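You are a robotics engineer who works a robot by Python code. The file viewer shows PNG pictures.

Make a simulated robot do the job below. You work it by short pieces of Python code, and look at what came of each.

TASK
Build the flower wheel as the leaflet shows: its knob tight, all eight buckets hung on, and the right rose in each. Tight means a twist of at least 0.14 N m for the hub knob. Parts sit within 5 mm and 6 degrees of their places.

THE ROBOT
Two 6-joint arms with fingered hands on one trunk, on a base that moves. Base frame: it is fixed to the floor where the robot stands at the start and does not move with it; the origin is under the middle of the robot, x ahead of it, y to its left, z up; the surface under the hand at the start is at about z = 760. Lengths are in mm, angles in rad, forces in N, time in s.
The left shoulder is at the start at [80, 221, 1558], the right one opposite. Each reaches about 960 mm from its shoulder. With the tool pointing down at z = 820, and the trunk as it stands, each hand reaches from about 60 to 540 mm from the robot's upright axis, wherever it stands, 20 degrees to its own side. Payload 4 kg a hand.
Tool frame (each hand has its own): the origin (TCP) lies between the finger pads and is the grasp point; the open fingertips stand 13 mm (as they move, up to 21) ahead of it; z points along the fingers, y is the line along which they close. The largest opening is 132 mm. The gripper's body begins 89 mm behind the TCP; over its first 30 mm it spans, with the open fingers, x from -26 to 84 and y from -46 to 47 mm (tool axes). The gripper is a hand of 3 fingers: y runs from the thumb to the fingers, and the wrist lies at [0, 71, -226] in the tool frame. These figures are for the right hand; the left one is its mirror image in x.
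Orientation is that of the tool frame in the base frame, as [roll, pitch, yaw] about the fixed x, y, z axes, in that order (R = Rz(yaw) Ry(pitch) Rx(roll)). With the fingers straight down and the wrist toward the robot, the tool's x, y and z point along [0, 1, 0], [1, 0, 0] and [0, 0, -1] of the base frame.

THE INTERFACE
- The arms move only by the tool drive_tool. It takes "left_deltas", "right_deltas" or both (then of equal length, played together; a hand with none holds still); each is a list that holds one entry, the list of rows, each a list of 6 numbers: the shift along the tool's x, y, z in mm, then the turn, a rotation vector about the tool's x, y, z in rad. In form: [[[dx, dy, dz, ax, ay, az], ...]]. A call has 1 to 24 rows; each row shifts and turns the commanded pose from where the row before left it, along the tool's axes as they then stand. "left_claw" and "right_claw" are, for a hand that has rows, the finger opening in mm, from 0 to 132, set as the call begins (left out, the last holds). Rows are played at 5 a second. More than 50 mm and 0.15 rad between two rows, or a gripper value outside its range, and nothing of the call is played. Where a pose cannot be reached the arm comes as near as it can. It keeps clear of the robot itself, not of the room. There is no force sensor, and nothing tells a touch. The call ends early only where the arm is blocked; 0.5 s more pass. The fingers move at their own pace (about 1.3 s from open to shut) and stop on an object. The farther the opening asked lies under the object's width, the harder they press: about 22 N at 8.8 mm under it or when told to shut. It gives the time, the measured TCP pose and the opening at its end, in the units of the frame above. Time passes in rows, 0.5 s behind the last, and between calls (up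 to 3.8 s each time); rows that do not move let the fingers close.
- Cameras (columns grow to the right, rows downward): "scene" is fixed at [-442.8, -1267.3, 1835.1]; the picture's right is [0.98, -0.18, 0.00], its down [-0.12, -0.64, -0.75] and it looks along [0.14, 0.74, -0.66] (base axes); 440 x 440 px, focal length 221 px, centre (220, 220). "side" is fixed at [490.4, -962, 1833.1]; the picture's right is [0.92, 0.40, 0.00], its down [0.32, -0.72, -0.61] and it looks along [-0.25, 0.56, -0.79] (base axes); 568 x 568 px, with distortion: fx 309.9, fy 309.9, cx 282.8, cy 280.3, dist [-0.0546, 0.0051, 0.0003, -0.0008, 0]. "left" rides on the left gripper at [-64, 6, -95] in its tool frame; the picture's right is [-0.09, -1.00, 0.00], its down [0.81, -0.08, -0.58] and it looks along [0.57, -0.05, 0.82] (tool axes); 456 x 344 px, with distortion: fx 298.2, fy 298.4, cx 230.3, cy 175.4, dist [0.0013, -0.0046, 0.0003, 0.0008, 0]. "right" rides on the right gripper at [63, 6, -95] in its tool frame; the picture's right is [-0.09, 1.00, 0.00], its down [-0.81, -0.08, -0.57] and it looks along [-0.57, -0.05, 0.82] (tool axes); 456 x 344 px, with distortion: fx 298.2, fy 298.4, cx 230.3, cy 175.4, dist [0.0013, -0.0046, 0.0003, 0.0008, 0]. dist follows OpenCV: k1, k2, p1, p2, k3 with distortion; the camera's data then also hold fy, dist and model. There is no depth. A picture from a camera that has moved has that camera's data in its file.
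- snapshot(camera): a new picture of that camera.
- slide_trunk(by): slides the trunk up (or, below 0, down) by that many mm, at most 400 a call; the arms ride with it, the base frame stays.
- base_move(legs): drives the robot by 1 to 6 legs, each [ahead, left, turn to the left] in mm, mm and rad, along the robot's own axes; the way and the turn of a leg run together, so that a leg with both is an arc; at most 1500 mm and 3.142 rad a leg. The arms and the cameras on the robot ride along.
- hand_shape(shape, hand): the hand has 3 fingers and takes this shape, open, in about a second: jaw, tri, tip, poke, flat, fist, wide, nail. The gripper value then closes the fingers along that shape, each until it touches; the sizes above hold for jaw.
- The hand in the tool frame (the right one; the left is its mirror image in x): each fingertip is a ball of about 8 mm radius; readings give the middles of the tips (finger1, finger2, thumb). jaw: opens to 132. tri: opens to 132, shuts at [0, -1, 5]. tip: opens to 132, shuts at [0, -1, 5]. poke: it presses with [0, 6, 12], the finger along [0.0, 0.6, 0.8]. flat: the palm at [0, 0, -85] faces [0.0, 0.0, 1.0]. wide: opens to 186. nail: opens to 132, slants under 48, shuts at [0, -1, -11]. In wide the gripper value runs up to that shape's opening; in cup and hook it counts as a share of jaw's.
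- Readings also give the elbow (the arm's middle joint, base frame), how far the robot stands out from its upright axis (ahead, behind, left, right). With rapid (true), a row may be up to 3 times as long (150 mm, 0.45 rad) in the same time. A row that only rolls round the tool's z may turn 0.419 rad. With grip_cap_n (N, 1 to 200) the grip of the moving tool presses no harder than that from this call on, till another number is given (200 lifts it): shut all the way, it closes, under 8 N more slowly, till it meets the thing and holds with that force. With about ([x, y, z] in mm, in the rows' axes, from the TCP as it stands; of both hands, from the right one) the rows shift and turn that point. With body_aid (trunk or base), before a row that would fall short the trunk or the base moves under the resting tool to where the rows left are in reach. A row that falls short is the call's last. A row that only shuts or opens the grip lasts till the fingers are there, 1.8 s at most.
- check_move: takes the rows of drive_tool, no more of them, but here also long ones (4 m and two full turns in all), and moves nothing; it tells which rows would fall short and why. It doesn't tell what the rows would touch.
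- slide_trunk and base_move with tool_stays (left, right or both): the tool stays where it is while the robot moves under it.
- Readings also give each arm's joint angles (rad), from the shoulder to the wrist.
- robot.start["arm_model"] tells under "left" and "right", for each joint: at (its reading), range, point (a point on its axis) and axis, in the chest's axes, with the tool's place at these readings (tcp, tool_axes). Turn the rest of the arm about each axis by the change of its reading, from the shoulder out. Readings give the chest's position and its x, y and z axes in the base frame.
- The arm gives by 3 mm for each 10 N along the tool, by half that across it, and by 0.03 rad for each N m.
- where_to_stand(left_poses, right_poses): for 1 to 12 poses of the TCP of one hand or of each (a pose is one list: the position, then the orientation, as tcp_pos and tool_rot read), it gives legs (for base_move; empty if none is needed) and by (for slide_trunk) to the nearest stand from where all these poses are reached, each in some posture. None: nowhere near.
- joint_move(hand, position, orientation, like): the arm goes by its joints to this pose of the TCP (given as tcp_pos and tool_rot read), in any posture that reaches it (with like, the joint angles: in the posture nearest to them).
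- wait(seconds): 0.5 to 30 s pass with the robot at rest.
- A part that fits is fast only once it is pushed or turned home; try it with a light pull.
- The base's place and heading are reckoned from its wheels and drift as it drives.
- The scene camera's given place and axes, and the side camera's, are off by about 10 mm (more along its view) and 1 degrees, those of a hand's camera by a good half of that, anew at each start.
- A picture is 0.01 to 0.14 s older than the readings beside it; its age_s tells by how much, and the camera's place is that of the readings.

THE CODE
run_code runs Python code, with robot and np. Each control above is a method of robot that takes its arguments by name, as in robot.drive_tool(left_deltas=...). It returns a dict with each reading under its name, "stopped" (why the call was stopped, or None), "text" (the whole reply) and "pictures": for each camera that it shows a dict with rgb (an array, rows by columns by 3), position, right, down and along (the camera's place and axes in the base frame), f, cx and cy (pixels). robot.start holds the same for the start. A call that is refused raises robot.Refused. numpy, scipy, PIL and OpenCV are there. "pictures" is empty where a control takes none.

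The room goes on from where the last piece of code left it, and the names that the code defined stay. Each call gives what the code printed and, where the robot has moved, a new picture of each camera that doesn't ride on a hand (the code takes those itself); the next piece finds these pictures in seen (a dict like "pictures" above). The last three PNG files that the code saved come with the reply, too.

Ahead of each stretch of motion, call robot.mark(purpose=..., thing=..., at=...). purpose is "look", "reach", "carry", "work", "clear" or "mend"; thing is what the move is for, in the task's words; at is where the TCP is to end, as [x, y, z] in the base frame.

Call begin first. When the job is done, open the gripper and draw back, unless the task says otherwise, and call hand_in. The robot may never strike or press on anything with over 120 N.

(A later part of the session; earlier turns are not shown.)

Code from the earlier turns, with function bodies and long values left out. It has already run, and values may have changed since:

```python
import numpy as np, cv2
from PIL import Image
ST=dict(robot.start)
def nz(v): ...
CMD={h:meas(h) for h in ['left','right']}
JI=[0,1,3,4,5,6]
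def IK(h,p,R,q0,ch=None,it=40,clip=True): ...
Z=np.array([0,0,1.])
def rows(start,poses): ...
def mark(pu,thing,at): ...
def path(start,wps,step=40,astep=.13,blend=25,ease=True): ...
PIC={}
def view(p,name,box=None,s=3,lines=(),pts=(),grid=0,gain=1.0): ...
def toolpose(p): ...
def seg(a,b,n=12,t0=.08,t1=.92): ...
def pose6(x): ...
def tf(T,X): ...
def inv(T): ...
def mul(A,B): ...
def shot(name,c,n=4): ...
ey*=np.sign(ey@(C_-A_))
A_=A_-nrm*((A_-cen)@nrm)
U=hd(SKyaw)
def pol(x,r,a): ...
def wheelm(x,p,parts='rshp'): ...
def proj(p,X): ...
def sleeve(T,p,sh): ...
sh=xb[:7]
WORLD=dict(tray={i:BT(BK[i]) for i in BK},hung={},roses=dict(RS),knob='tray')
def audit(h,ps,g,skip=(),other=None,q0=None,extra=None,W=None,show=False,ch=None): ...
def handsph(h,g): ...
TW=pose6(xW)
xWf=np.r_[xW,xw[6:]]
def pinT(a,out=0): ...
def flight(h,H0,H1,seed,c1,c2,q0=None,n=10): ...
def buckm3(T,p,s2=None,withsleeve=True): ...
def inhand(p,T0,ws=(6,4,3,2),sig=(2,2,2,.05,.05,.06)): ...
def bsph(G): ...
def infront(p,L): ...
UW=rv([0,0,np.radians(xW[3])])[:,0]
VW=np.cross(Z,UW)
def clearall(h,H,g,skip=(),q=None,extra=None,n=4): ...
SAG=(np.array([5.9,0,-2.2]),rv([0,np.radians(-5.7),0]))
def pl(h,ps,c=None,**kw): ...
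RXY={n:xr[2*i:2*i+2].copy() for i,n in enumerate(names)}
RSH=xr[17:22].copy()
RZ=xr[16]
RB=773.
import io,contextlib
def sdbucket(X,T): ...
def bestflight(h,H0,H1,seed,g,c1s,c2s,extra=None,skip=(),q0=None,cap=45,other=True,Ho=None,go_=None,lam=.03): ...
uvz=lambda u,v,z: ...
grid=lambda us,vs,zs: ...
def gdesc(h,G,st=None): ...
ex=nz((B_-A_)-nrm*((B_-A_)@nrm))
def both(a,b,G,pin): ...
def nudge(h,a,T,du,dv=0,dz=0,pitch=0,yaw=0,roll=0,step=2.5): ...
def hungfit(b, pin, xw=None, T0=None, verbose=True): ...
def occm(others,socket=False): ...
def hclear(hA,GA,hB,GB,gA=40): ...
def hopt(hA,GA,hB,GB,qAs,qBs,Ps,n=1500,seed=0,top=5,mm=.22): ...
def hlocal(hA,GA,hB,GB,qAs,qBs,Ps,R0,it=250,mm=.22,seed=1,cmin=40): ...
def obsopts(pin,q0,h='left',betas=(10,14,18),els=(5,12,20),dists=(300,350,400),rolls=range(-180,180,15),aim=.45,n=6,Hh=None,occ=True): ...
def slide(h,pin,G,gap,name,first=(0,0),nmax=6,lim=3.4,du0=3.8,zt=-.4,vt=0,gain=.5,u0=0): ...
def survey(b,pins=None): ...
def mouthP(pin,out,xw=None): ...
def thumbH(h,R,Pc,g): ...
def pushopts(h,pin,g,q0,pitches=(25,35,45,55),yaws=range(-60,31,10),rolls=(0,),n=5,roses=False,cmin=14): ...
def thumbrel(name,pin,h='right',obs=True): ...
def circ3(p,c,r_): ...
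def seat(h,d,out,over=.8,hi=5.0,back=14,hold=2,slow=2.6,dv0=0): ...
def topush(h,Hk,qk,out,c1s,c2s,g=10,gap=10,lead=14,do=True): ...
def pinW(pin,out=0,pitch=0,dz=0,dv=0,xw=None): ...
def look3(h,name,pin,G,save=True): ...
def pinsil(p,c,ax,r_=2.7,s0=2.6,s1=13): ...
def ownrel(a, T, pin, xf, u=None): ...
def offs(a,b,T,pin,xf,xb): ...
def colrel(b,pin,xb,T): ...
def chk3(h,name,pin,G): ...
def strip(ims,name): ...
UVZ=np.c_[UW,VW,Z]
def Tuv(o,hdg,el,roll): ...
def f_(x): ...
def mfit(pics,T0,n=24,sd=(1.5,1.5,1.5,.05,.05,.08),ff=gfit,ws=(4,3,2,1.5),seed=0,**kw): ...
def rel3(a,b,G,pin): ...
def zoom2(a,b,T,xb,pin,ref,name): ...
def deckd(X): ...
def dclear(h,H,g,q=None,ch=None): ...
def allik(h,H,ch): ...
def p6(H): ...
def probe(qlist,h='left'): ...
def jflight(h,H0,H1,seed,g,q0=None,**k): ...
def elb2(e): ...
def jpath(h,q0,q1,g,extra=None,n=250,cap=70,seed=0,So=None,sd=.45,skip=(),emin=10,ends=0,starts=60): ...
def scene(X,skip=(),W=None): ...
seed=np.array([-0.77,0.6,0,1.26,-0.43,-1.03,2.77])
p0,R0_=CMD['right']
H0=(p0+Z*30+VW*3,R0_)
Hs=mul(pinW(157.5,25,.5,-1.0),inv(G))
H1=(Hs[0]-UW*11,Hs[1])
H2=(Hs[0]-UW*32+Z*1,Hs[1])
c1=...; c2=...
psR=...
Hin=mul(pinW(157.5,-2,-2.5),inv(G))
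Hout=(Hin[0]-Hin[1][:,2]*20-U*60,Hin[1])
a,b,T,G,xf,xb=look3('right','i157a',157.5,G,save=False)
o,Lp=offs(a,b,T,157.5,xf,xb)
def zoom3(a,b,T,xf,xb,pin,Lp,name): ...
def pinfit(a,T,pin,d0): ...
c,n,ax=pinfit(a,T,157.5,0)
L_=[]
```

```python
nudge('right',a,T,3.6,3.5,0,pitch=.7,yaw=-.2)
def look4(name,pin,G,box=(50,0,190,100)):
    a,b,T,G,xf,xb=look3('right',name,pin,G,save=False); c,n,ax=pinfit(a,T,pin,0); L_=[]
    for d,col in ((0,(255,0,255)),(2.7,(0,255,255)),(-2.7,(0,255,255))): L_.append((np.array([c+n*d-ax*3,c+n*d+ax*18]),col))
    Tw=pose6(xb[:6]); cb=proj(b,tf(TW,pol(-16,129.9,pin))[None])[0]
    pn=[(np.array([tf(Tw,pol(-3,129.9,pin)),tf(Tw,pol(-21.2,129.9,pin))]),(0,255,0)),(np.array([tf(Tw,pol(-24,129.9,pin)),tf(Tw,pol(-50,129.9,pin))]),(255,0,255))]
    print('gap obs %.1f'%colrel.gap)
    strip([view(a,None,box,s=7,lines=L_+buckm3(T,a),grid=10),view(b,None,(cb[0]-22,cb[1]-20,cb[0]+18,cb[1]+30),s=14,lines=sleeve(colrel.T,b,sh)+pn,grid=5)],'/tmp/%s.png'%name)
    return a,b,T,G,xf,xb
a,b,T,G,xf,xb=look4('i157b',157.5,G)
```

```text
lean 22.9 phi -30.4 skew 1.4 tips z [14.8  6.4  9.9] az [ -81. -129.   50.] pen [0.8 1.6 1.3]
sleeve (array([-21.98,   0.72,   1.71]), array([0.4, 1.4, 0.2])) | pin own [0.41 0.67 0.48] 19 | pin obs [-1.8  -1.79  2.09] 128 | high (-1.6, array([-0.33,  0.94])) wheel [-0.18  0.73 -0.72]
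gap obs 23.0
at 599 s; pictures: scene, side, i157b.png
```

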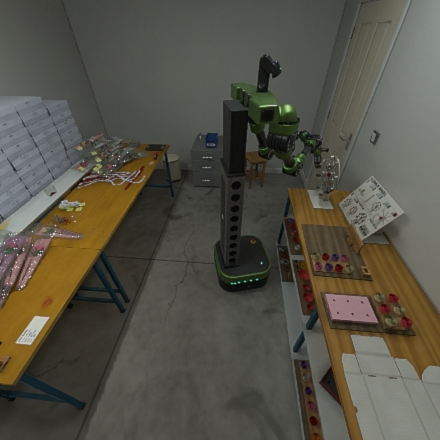

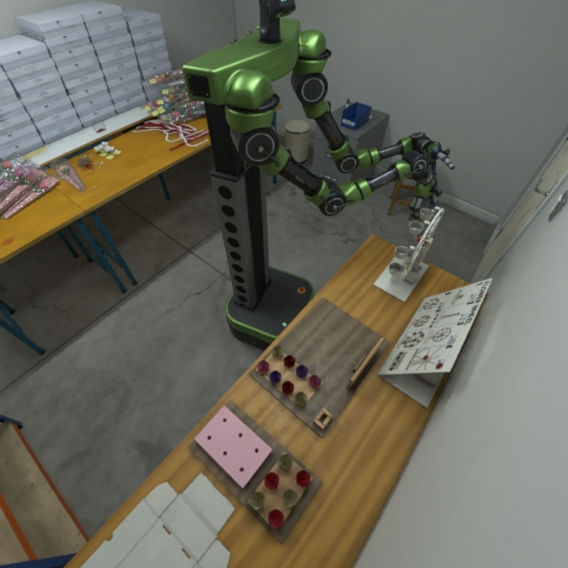

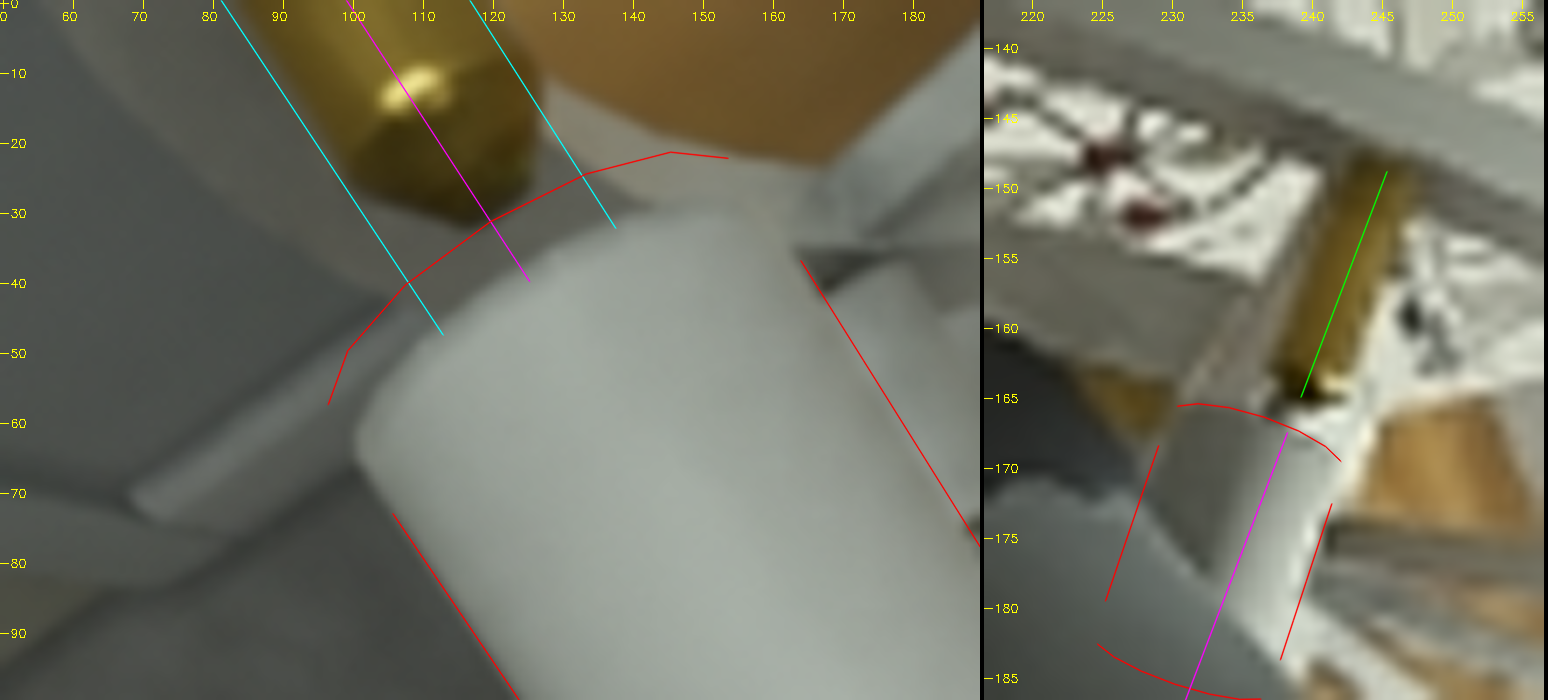

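```python
nudge('right',a,T,1.8,-.7,1.1,pitch=0)
a,b,T,G,xf,xb=look4('i157c',157.5,G)
```

```text
lean 22.0 phi -31.5 skew 1.8 tips z [15.8  7.6 10.6] az [ -80. -129.   50.] pen [0.9 2.  1.4]
sleeve (array([-21.21,   1.14,   3.86]), array([0.5, 0.3, 0.4])) | pin own [0.3  0.26 0.61] 18 | pin obs [-1.58 -2.15  1.97] 128 | high (0.52, array([-0.32,  0.95])) wheel [-0.18  0.74 -0.68]
gap obs 21.1
at 599 s; pictures: scene, side, i157c.png
```

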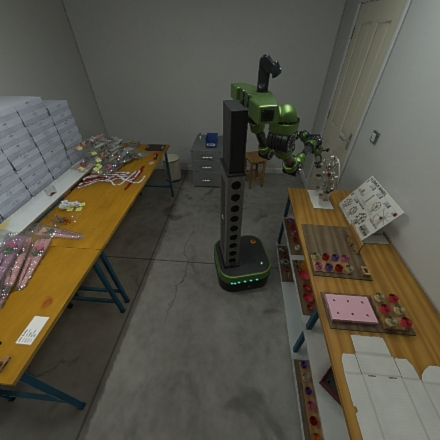

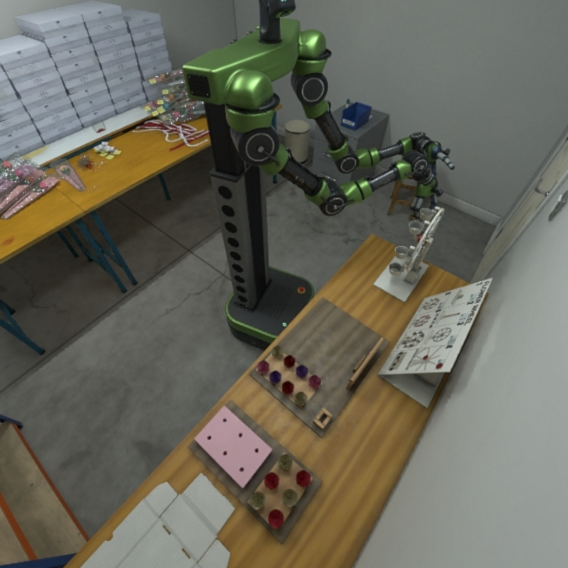

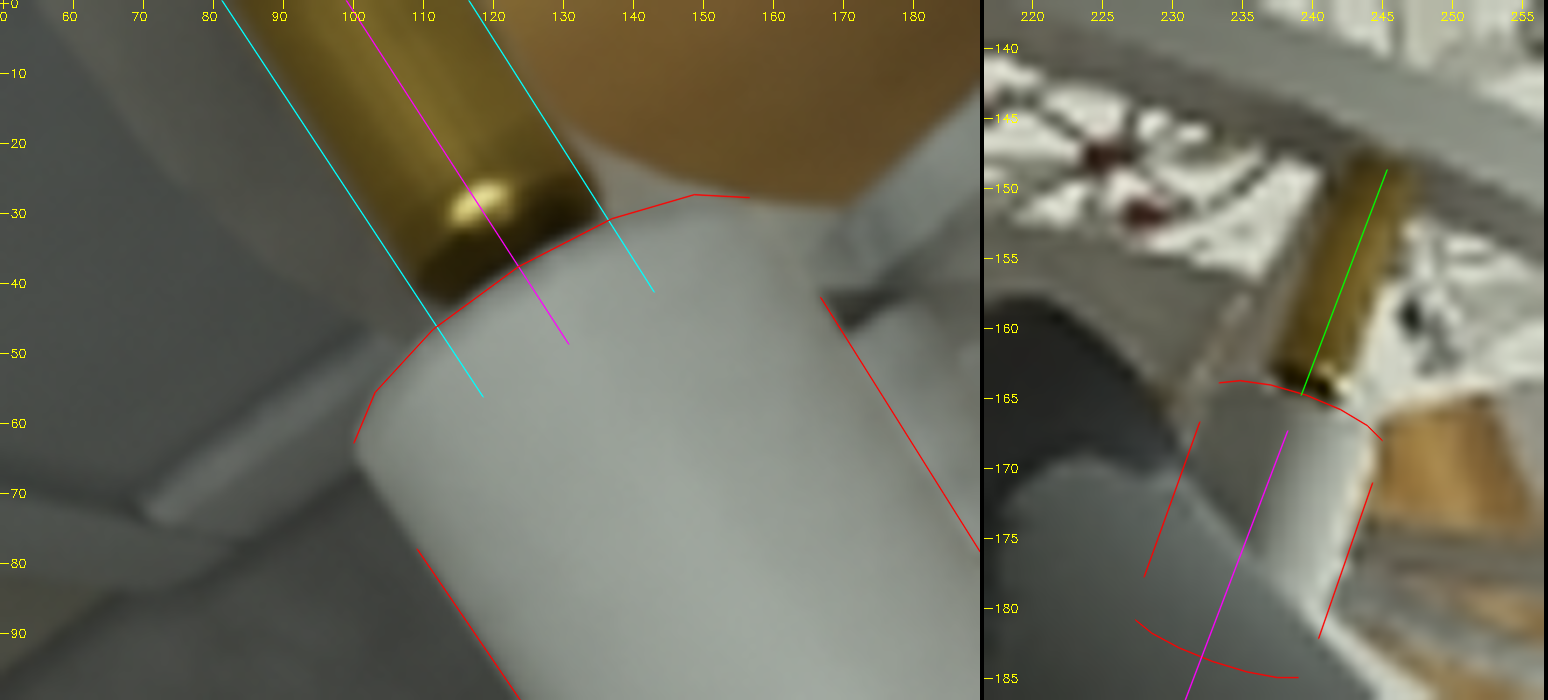

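```python
H0=CMD['right']; P=H0[0]; R_=H0[1]
ps=[(P+uvz(.4,-.2,-.7),R_),(P+uvz(2,-.2,-.7),R_),(P+uvz(3.8,-.2,-.7),R_),(P+uvz(5.5,-.2,-.7),R_)]
mark('work','bucket',ps[-1][0]); pl('right',ps,quiet=True)
a,b,T,G,xf,xb=look4('i157d',157.5,G)
```

```text
lean 20.6 phi -31.1 skew 1.6 tips z [15.2  7.6 10.5] az [ -80. -129.   50.] pen [0.6 2.  1.3]
sleeve (array([-15.25,  -0.76,   1.89]), array([-0.4, -0.9,  0.1])) | pin own [1.32 0.56 0.1 ] 28 | pin obs [-1.46 -2.11  2.3 ] 98 | high (-0.36, array([-0.33,  0.95])) wheel [-0.41  0.7  -0.75]
gap obs 12.5
at 601 s; pictures: scene, side, i157d.png
```

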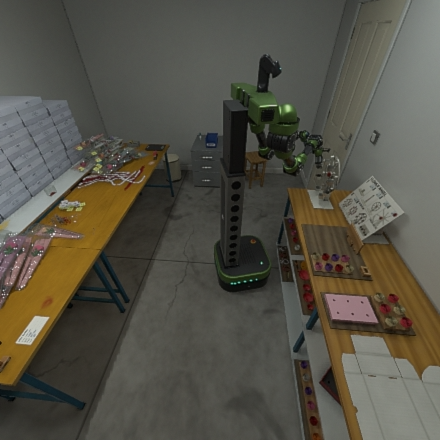

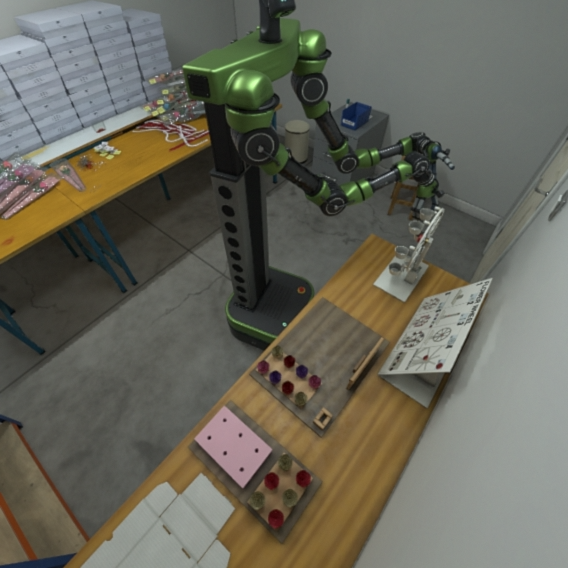

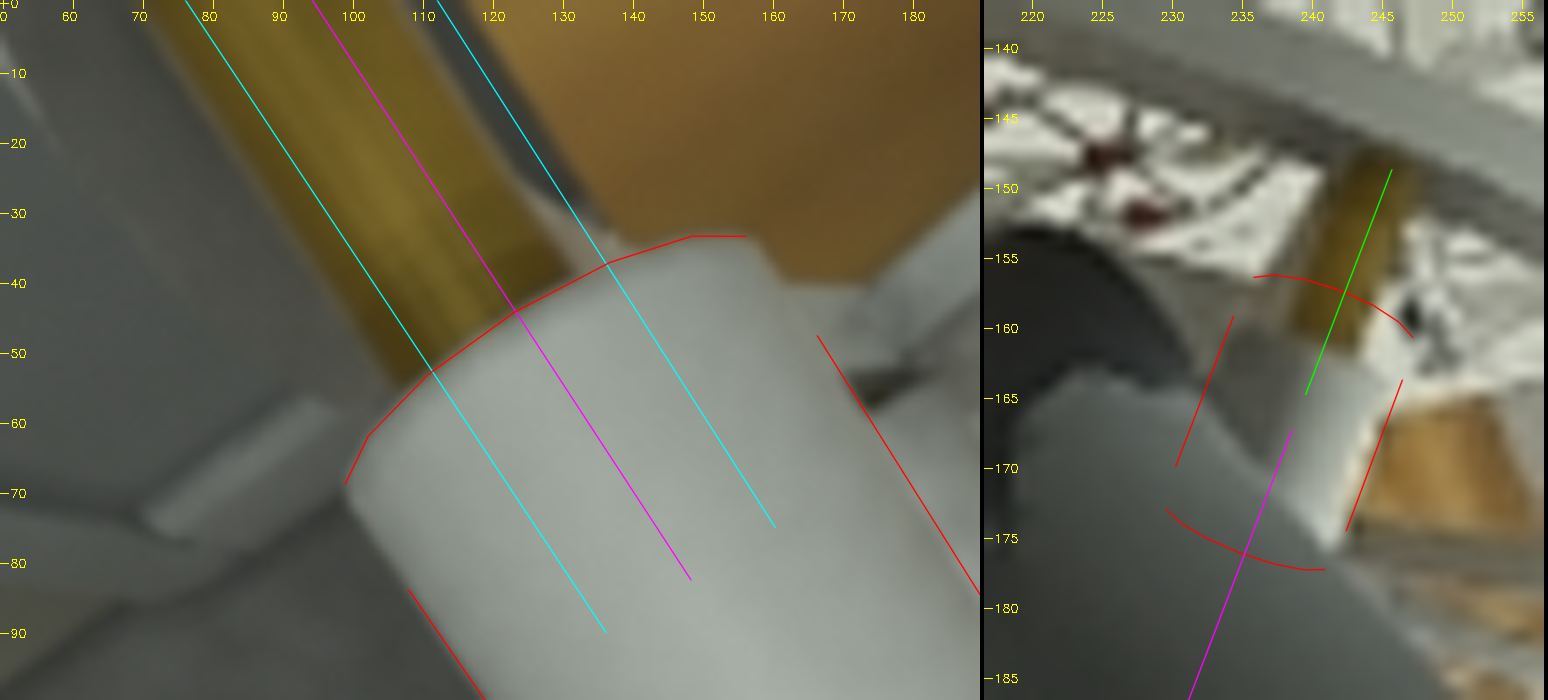

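```python
nudge('right',a,T,4.5,.6,.1,pitch=1.0,step=2.2)
a,b,T,G,xf,xb=look4('i157e',157.5,G)
```

```text
lean 20.7 phi -31.0 skew 1.5 tips z [15.4  7.8 10.7] az [ -80. -129.   50.] pen [0.6 1.9 1.5]
sleeve (array([-12.56,   0.13,   2.75]), array([-0.6,  0.5,  0.2])) | pin own [2.92 0.33 0.43] 33 | pin obs [-1.72 -1.85  2.13] 84 | high (-0.36, array([-0.33,  0.95])) wheel [-0.25  0.67 -0.72]
gap obs 11.5
at 601 s; pictures: scene, side, i157e.png
```

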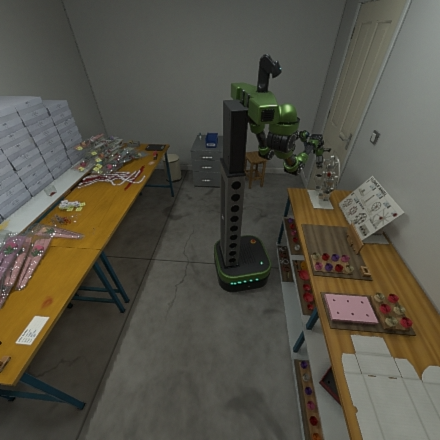

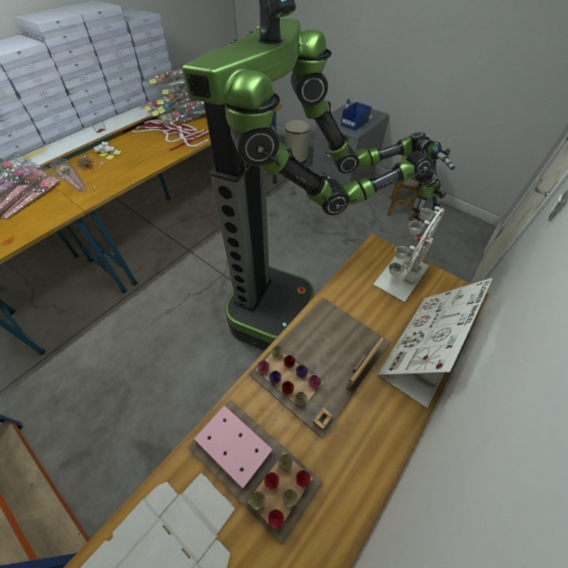

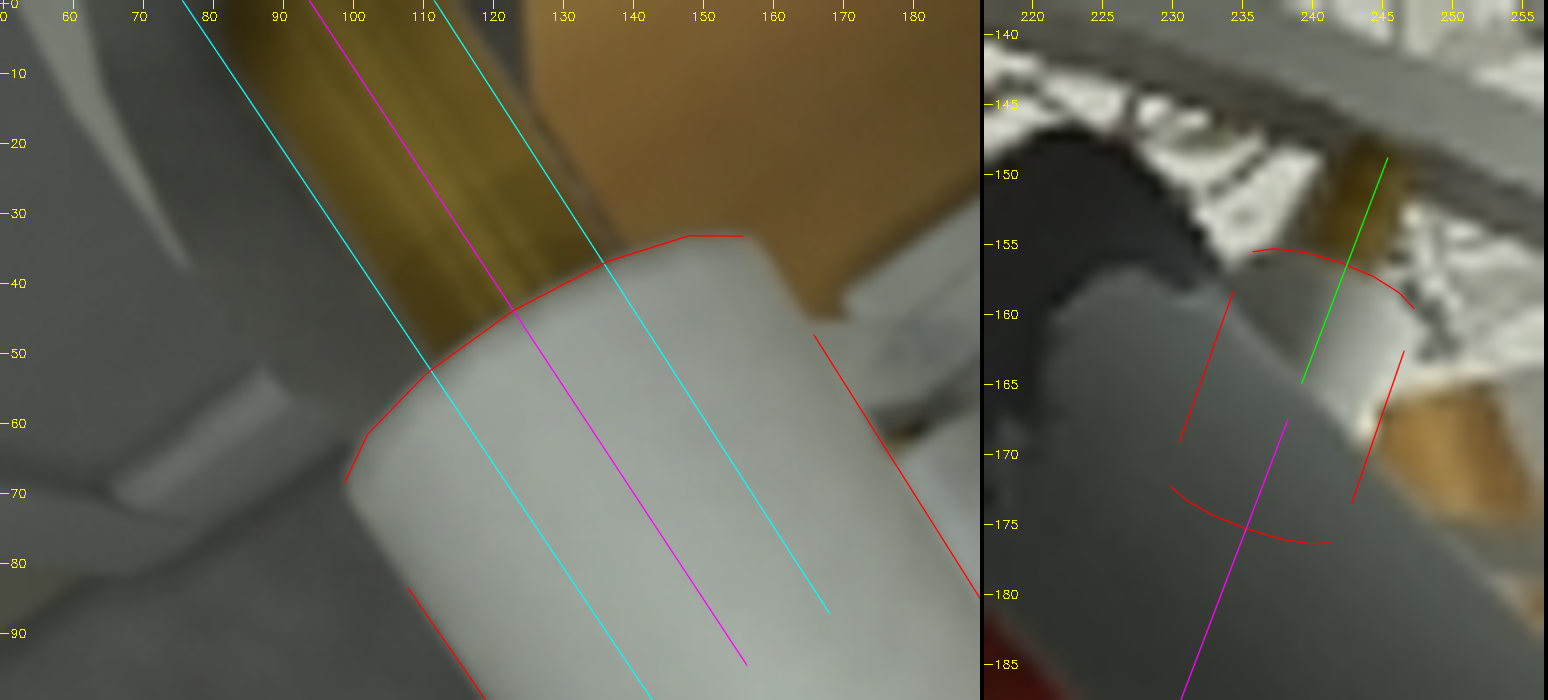

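```python
nudge('right',a,T,6,-.1,0,pitch=0,step=2.2)
a,b,T,G,xf,xb=look4('i157f',157.5,G)
```

```text
lean 20.9 phi -30.7 skew 1.5 tips z [15.6  7.9 10.8] az [ -80. -128.   50.] pen [0.6 2.  1.5]
sleeve (array([-3.13,  2.05,  1.07]), array([-0.5,  0.6, -0. ])) | pin own [ 1.59 -1.07 -0.66] 27 | pin obs [-1.36 -1.4   1.74] 80 | high (-5.18, array([-0.34,  0.94])) wheel [-0.26  0.6  -0.64]
gap obs 0.8
at 602 s; pictures: scene, side, i157f.png
```

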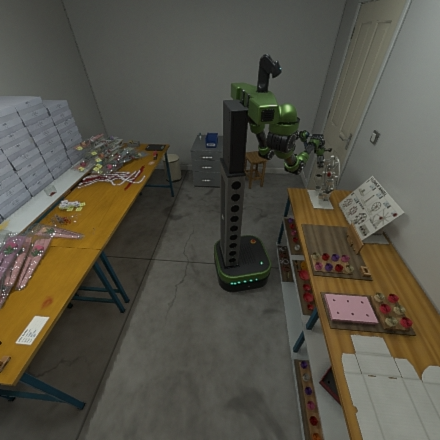

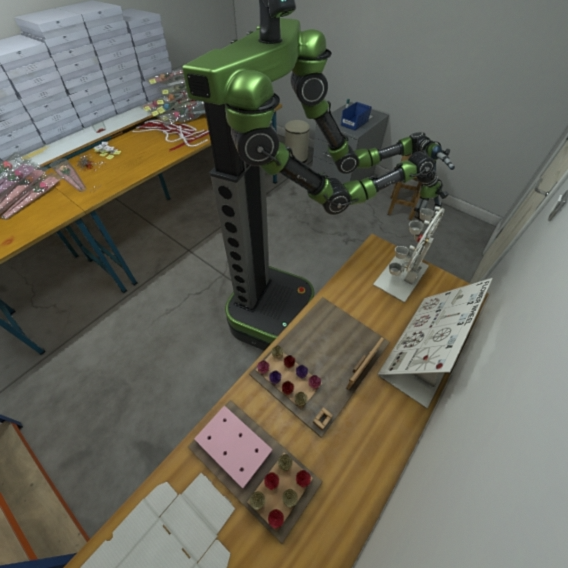

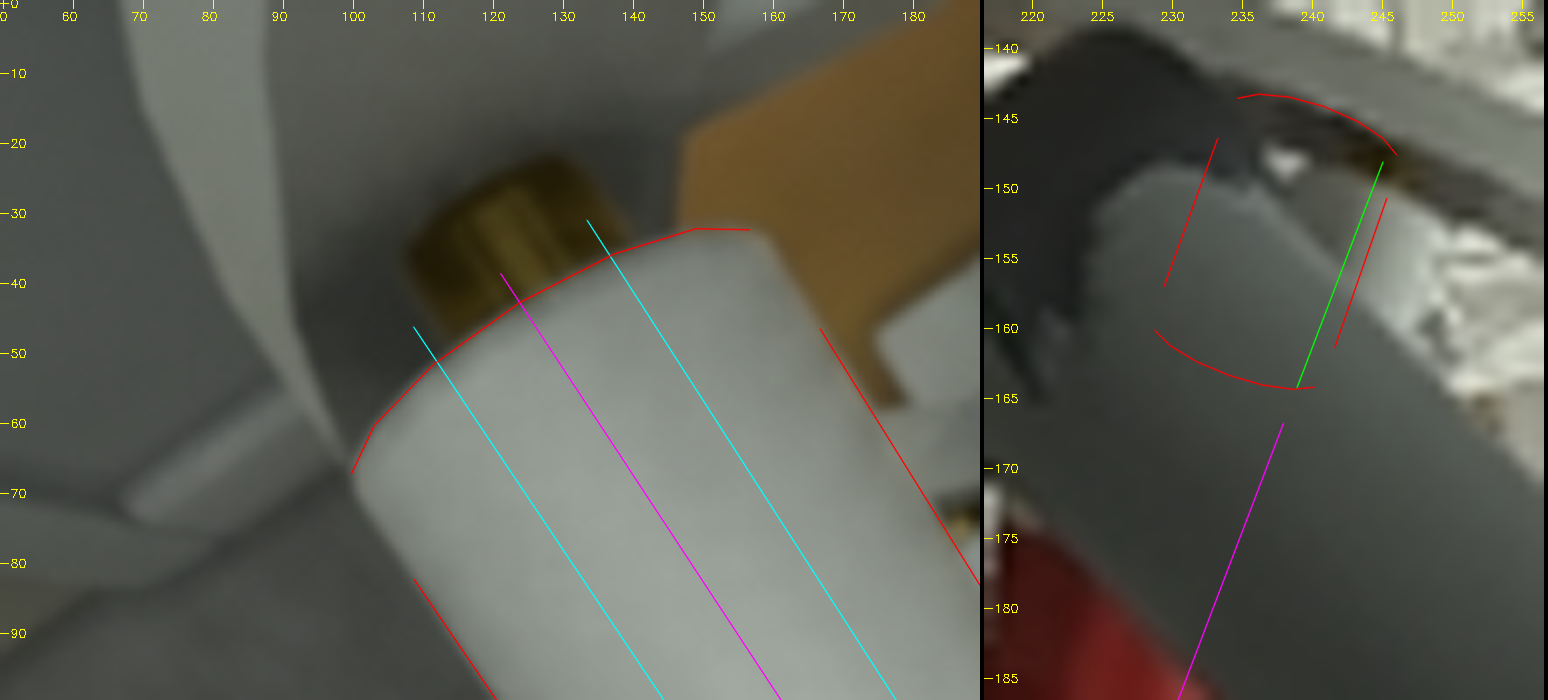

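```python
nudge('right',a,T,4.5,-.4,0,pitch=-2.8,step=2.0)
a,b,T,G,xf,xb=look4('i157g',157.5,G)
H0=CMD['right']; z=H0[1][:,2]; H1=(H0[0]-z*14-U*4+VW*1,H0[1]); H2=(H0[0]-z*26-U*52+VW*4,H0[1])
print([clearall('right',H,56,n=2) for H in (H0,H1,((H1[0]+H2[0])/2,H0[1]),H2)], IK('right',*H2,ST['right_joint angles'],clip=False)[0].round(2))
Tb=mul(pinT(157.5),SAG); S=handsph('right',56); print([round((sdbucket(tf(H,S[:,:3]),Tb)-S[:,3]).min(),1) for H in path(H0,[H1,H2],step=6,blend=6,ease=False)])
```

```text
lean 20.3 phi -33.1 skew 2.1 tips z [15.1  7.7 10. ] az [ -80. -129.   49.] pen [0.7 2.1 1.1]
sleeve (array([-0.62, -0.26,  4.52]), array([-0.2, -2.9,  0.8])) | pin own [ 0.78 -2.23 -0.23] 41 | pin obs [-1.25 -1.25  1.73] 73 | high (-2.3, array([-0.33,  0.94])) wheel [-0.29  0.54 -0.59]
gap obs -0.3
[[('h112.5', 10.1, [12.0, 51.0, -44.0]), ('wheel', 17.2, [0.0, -36.0, 4.0])], [('h112.5', 15.1, [12.0, 51.0, -44.0]), ('wheel', 27.0, [0.0, -36.0, 4.0])], [('h112.5', 33.7, [12.0, 46.0, -17.0]), ('wheel', 50.0, [0.0, -36.0, 4.0])], [('h112.5', 55.0, [12.0, 42.0, -10.0]), ('wheel', 69.1, [0.0, -36.0, 4.0])]] [-0.79  0.65  0.    1.35 -0.29 -1.28  2.93]
[np.float64(3.3), np.float64(1.7), np.float64(2.8), np.float64(3.5), np.float64(3.6), np.float64(5.0), np.float64(7.2), np.float64(10.1), np.float64(13.5), np.float64(17.3), np.float64(21.4), np.float64(25.7)]
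at 604 s; pictures: scene, side, i157g.png
```

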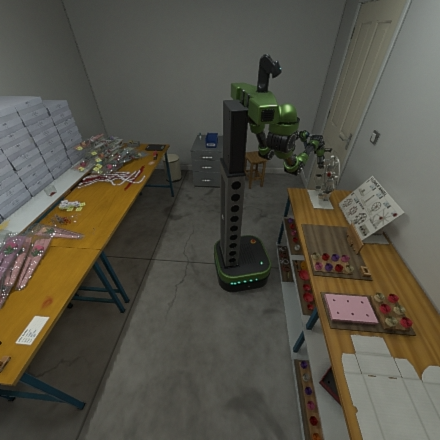

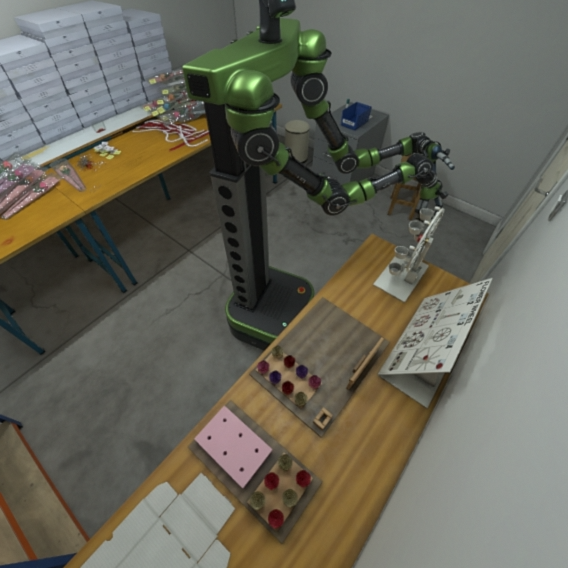

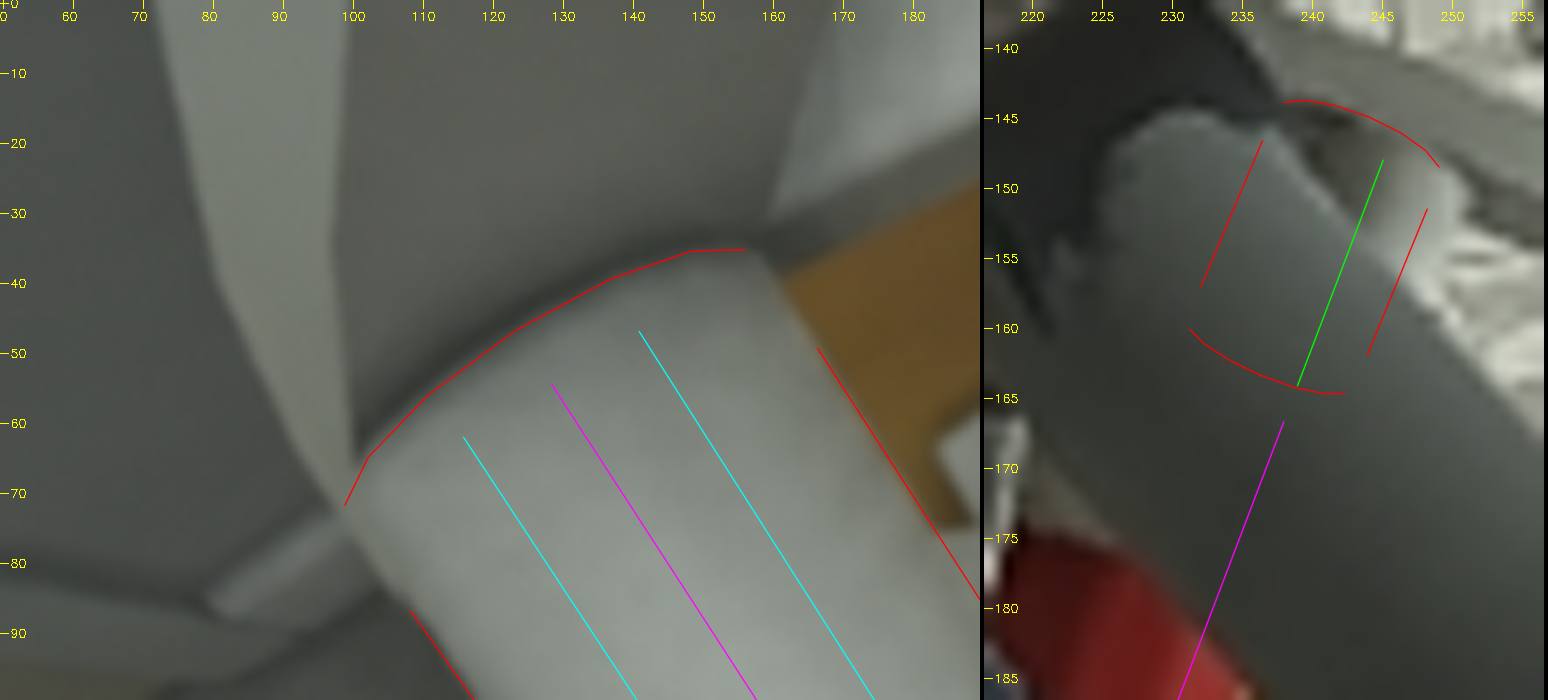

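```python
hd_=nz(np.r_[z[:2],0]); H1=(H0[0]-z*12-hd_*9,H0[1]); H2=(H0[0]-z*22-hd_*30-U*28,H0[1])
ps=path(H0,[H1,H2],step=6,blend=6,ease=False); S=handsph('right',62)
c1_=[round((sdbucket(tf(H,S[:,:3]),Tb)-S[:,3]).min(),1) for H in ps]; c2_=[clearall('right',H,62,n=1)[0][1] for H in [H0]+ps]; print(c1_,c2_)
assert min(c1_)>3 and min(c2_)>7
mark('clear','bucket',H2[0]); pl('right',[H0]*3+path(H0,[H1,H2],step=18,blend=6,ease=False),62)
WORLD['hung'][157.5]=mul(pinT(157.5),SAG)
b=shot('L157h','left'); a=shot('R157h','right'); xw,L_=survey(b)
view(b,'/tmp/o157h.png',box=(80,100,350,270),s=5.5,lines=[])
```

```text
[np.float64(5.6), np.float64(3.7), np.float64(3.5), np.float64(5.2), np.float64(7.8), np.float64(11.0), np.float64(14.6), np.float64(17.6), np.float64(21.0), np.float64(24.8), np.float64(28.9), np.float64(33.3)] [9.8, 13.0, 15.9, 19.4, 23.3, 27.8, 32.3, 36.7, 41.3, 46.2, 51.1, 56.0, 60.9]
right t 606.5 pos [ 603.9  194.4 1021.5] err [-0.902 -1.682 -0.203] rot err [-0.002  0.005  0.   ] gap 60.7 q [-0.801  0.665  0.     1.328 -0.298 -1.274  2.943]
L157h cam-tool minus cmd [-0.3 -3.7  0.1] [ 1.8  1.4 -1. ]
R157h cam-tool minus cmd [-1.  -4.2 -0.8] [-2.2  4.5 -2.6]
wheel [-1.44 -0.77  0.23 -0.09  0.1  -0.65]
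112.5 out 3.8 sag -6.7 swing -2.4 yaw -0.1 dz 0.5 sd [0.24 0.36 0.54 1.17 0.21] 112
67.5 out 3.1 sag -7.6 swing 1.6 yaw 0.5 dz 0.9 sd [0.27 0.45 0.67 1.37 0.24] 87
337.5 out 1.6 sag -0.3 swing -0.3 yaw -0.2 dz 0.3 sd [0.47 0.83 1.24 1.37 0.43] 69
292.5 out 2.6 sag -6.9 swing -1.2 yaw 0.6 dz 0.9 sd [0.41 0.64 0.67 1.03 0.42] 103
22.5 out -2.3 sag -5.9 swing -1.9 yaw -0.1 dz 0.6 sd [0.66 0.78 0.86 1.46 0.55] 51
247.5 out 1.2 sag -5.8 swing -0.0 yaw -0.3 dz 0.6 sd [0.45 0.68 0.84 1.13 0.43] 50
202.5 out 2.0 sag -7.3 swing -1.8 yaw 1.8 dz 0.8 sd [0.24 0.42 0.48 0.7  0.35] 106
157.5 out 0.8 sag -5.5 swing -1.0 yaw 1.7 dz 0.7 sd [0.23 0.35 0.42 0.89 0.28] 100
at 607 s; pictures: scene, side, o157h.png
```

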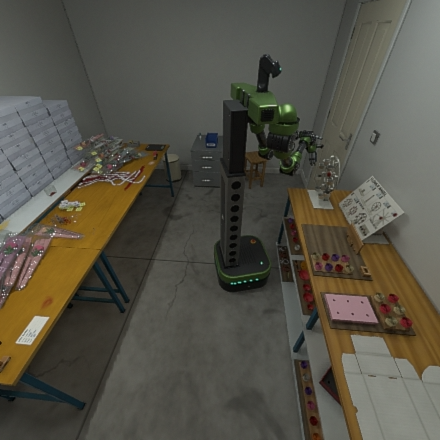

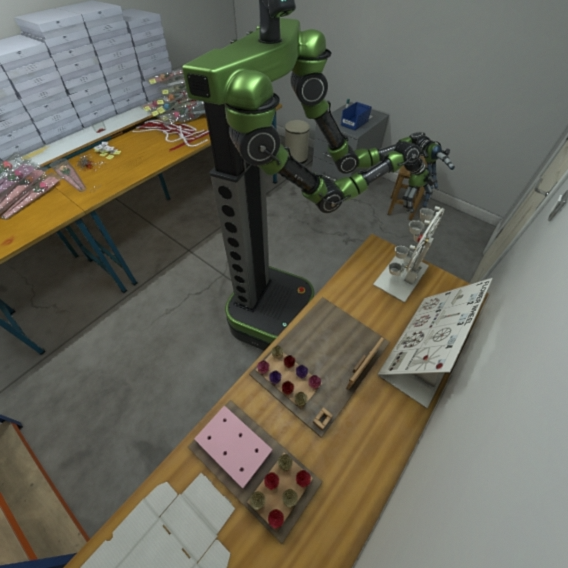

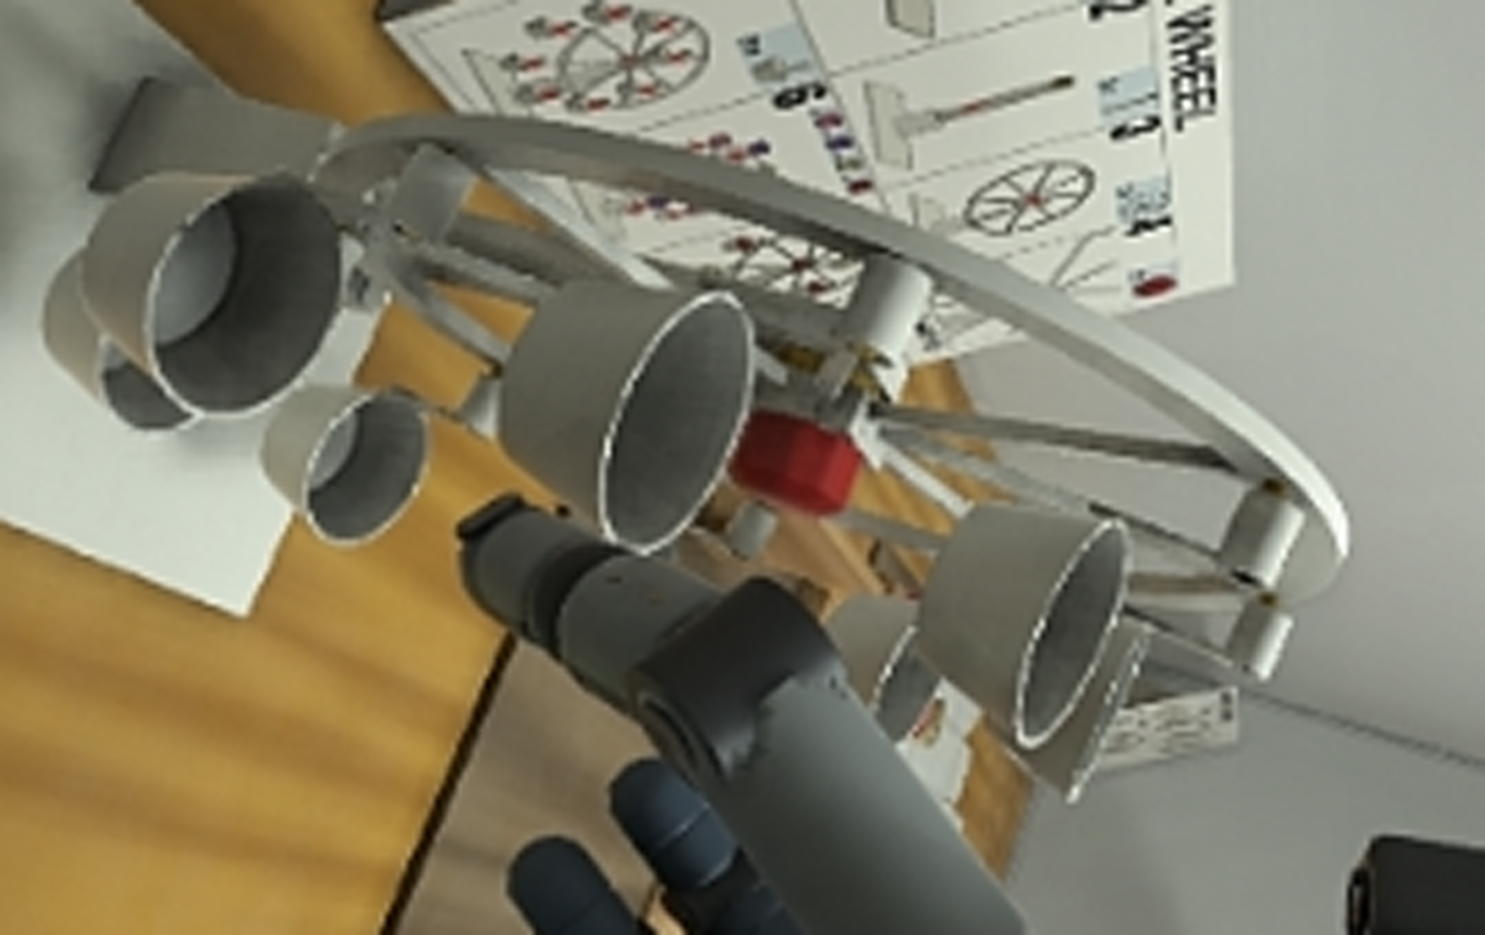

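```python
XW=xw.copy(); XW[:3]=xWf[:3]+uvz(-.4,-.3,.2)
print(RXY,RB,RSH,RZ); print(WORLD['roses'])
qR0=np.array(ST['right_joint angles'])
PR={}
for pin in (112.5,67.5,22.5,337.5,292.5,247.5,202.5,157.5):
    for h in ('left','right'):
        with contextlib.redirect_stdout(io.StringIO()): o=pushopts(h,pin,10,np.array([-.5,.2,0,1.7,-.4,-1.1,2.2]),pitches=(15,25,35),yaws=range(-70,61,20),rolls=(-30,0,30),roses=True,cmin=8)
        PR[pin,h]=o; b_=sorted(o,key=lambda o_:-o_[4])[:2]; print(pin,h,len(o),[(x[1:6],x[7][JI].round(1).tolist()) for x in b_])
```

```text
{'pink1': array([ 449.632, -583.155]), 'purple1': array([ 396.383, -566.998]), 'red1': array([ 342.486, -551.032]), 'cream1': array([ 289.145, -534.401]), 'cream2': array([ 427.616, -654.977]), 'red2': array([ 374.35, -638.45]), 'purple2': array([ 320.644, -621.521]), 'pink2': array([ 265.53 , -604.256])} 773.0 [17.25  20.913 24.415 15.907 29.939] 778.7185848065508
{'pink1': array([ 449.632, -583.155,  799.   ]), 'purple1': array([ 396.383, -566.998,  799.   ]), 'red1': array([ 342.486, -551.032,  799.   ]), 'cream1': array([ 289.145, -534.401,  799.   ]), 'cream2': array([ 427.616, -654.977,  799.   ]), 'red2': array([ 374.35, -638.45,  799.  ]), 'purple2': array([ 320.644, -621.521,  799.   ]), 'pink2': array([ 265.53 , -604.256,  799.   ])}
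112.5 left 19 [((15, 30, 30, 15, 'r112.5'), [-0.5, 0.2, 2.1, -0.3, -1.2, 1.6]), ((25, 30, 30, 15, 'r112.5'), [-0.4, 0.3, 2.1, -0.1, -1.4, 1.6])]
112.5 right 18 [((35, -50, -30, 15, 'r112.5'), [-0.8, 0.7, 1.5, -0.5, -1.5, 2.2]), ((25, -50, -30, 15, 'r112.5'), [-0.8, 0.6, 1.5, -0.7, -1.4, 2.2])]
67.5 left 19 [((15, 50, 30, 16, 'r67.5'), [-0.8, 0.4, 1.7, -0.8, -1.4, 2.1]), ((25, 10, 30, 16, 'r67.5'), [-0.5, 0.2, 2.1, 0.1, -1.4, 1.4])]
67.5 right 25 [((25, -50, -30, 16, 'r67.5'), [-0.7, 0.4, 1.8, -0.6, -1.5, 2.1]), ((35, -30, -30, 16, 'r67.5'), [-0.6, 0.4, 2.0, -0.1, -1.6, 1.8])]
22.5 left 10 [((25, 30, 30, 16, 'r22.5'), [-0.8, 0.3, 1.8, -0.4, -1.3, 2.0]), ((15, 50, 30, 16, 'r22.5'), [-0.9, 0.4, 1.4, -0.9, -1.3, 2.4])]
22.5 right 15 [((25, -30, -30, 15, 'h67.5'), [-0.5, 0.1, 2.1, -0.2, -1.2, 1.7]), ((35, -10, 0, 14, 'r22.5'), [-0.3, -0.0, 2.2, 0.4, -1.1, 1.7])]
337.5 left 4 [((25, -10, 0, 12, 'wheel'), [-0.5, 0.0, 1.7, 0.7, -0.7, 1.1]), ((15, -10, 0, 12, 'r337.5'), [-0.5, -0.0, 1.7, 1.0, -0.5, 0.7])]
337.5 right 3 [((25, -30, 0, 11, 'r337.5'), [-0.5, -0.1, 1.8, -0.5, -0.6, 2.4]), ((15, -30, 0, 11, 'r337.5'), [-0.6, -0.1, 1.7, -0.9, -0.4, 2.7])]
292.5 left 7 [((15, -10, 0, 13, 'r292.5'), [-0.3, -0.0, 1.4, 1.4, -0.6, 0.2]), ((25, -10, 0, 12, 'r292.5'), [-0.3, -0.0, 1.5, 1.1, -0.7, 0.7])]
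292.5 right 2 [((15, -50, -30, 14, 'r292.5'), [-0.7, 0.3, 1.1, -1.0, -0.9, 2.6]), ((25, -50, -30, 13, 'h337.5'), [-0.7, 0.3, 1.3, -0.7, -1.0, 2.5])]
247.5 left 6 [((15, 30, 30, 16, 'r247.5'), [-0.5, 0.1, 1.5, -0.5, -0.6, 1.9]), ((25, 30, 30, 13, 'knob'), [-0.4, 0.1, 1.6, -0.2, -0.7, 1.7])]
247.5 right 4 [((35, -10, 0, 12, 'wheel'), [-0.6, 0.2, 1.4, 0.0, -0.5, 1.9]), ((15, -30, -30, 12, 'wheel'), [-0.8, 0.4, 1.1, -0.9, -0.7, 2.4])]
202.5 left 7 [((15, -10, 0, 13, 'r202.5'), [0.1, 0.0, 1.6, 1.3, -1.1, 0.4]), ((25, -10, 0, 12, 'h157.5'), [0.1, 0.1, 1.7, 1.1, -1.1, 0.6])]
202.5 right 1 [((25, -50, 0, 8, 'r202.5'), [-0.9, 0.8, 0.4, -1.4, -1.0, -2.7])]
157.5 left 10 [((35, -10, 30, 15, 'h157.5'), [0.1, 0.3, 1.9, 0.7, -1.7, 0.8]), ((25, -10, 30, 15, 'r157.5'), [0.1, 0.2, 1.9, 0.8, -1.6, 0.6])]
157.5 right 2 [((15, -50, -30, 14, 'r157.5'), [-0.9, 0.8, 0.9, -0.9, -1.2, 2.6]), ((25, -50, -30, 12, 'h112.5'), [-0.9, 0.8, 1.0, -0.7, -1.2, 2.5])]
at 607 s; pictures: none, as the robot has not moved
```

```python
def rectify(p,x0,x1,y0,y1,s=5):
    xs_=np.arange(x0,x1,1/s); ys_=np.arange(y1,y0,-1/s); Xg,Yg=np.meshgrid(xs_,ys_); P=A_+Xg.reshape(-1,1)*ex+Yg.reshape(-1,1)*ey; uv=proj(p,P).astype(np.float32).reshape(len(ys_),len(xs_),2)
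    return cv2.remap(np.clip(p['rgb']*1.35,0,255).astype(np.uint8),uv[...,0],uv[...,1],cv2.INTER_CUBIC)
print(A_,ex,ey)
im=rectify(PIC['Rf1h'],80,420,0,150,5.5); Image.fromarray(im).save('/tmp/leaf9.png')
print([k for k in PIC][:40])
```

```text
[ 898.94   -93.9   1024.885] [-0.262 -0.965  0.004] [-0.488  0.129 -0.863]
['L1', 'L2', 'L3', 'L4', 'R1', 'S0', 'C0', 'S1', 'C1', 'R2', 'L5', 'R3', 'R4', 'R5', 'L6', 'R6', 'R7', 'L7', 'R8', 'L8', 'R9', 'R10', 'L9', 'R11', 'L10', 'S2', 'C2', 'S3', 'R12', 'L11', 'S4', 'R13', 'S5', 'R14', 'S6', 'R15', 'L12', 'R16', 'R17', 'R18']
at 607 s; pictures: leaf9.png
```

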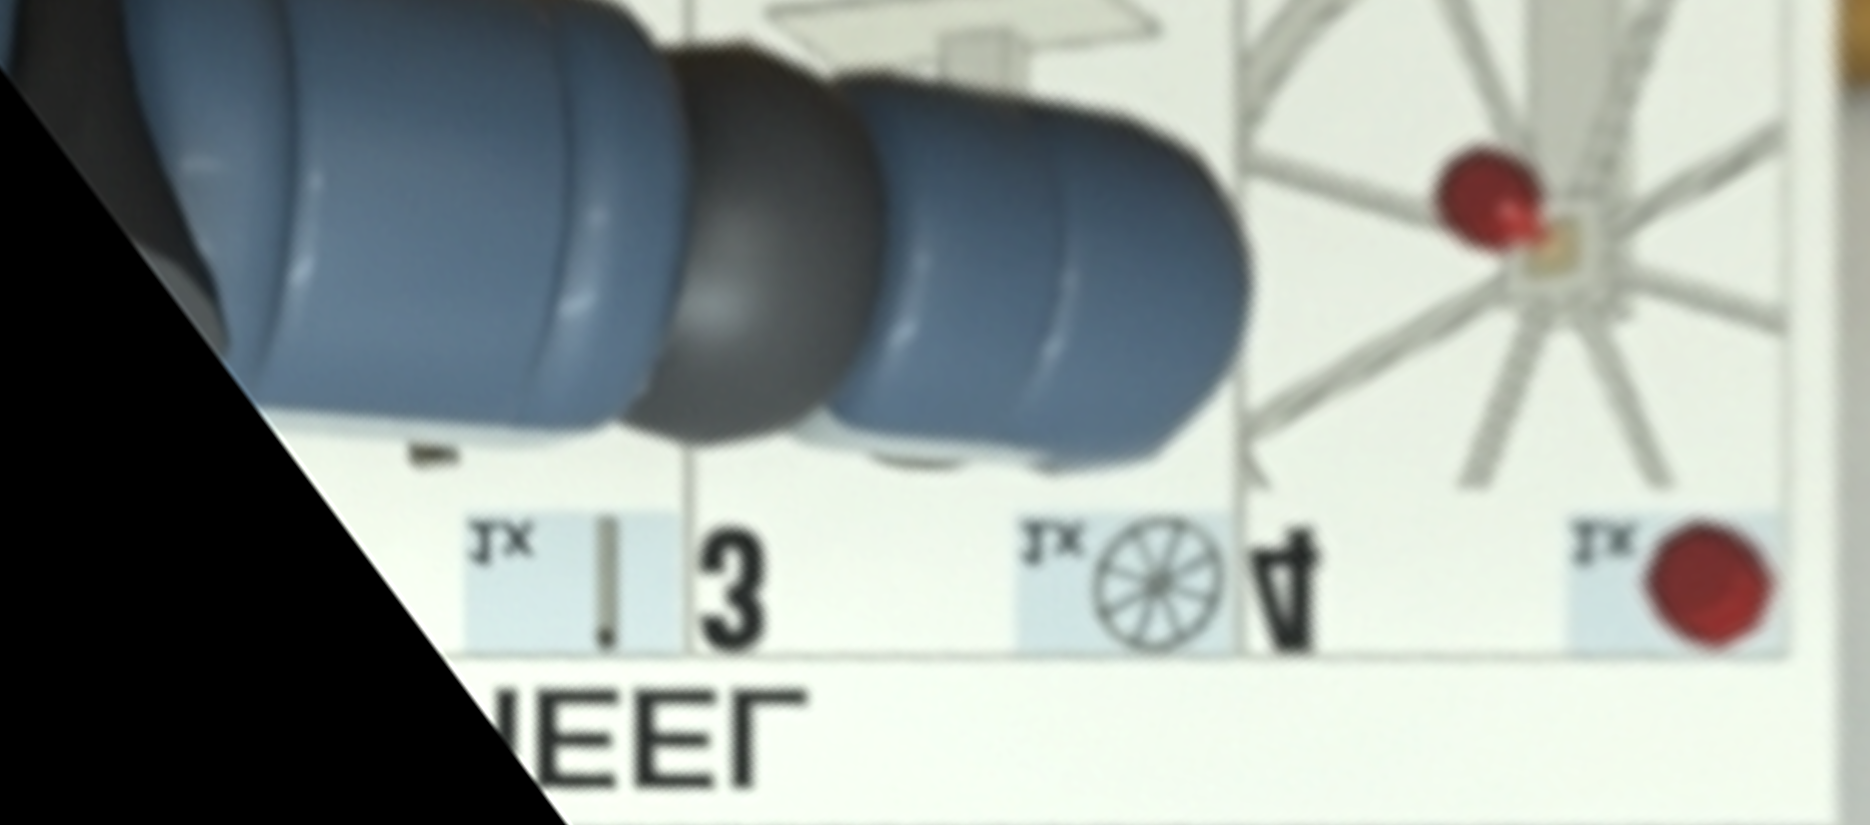

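```python
im=np.vstack([rectify(PIC[k],90,420,150,297,5.5)[::-1] for k in ('Rf1h','Lf1i')]); Image.fromarray(np.ascontiguousarray(im)).save('/tmp/leaf10.png')
```

```text
at 607 s; pictures: leaf10.png
```

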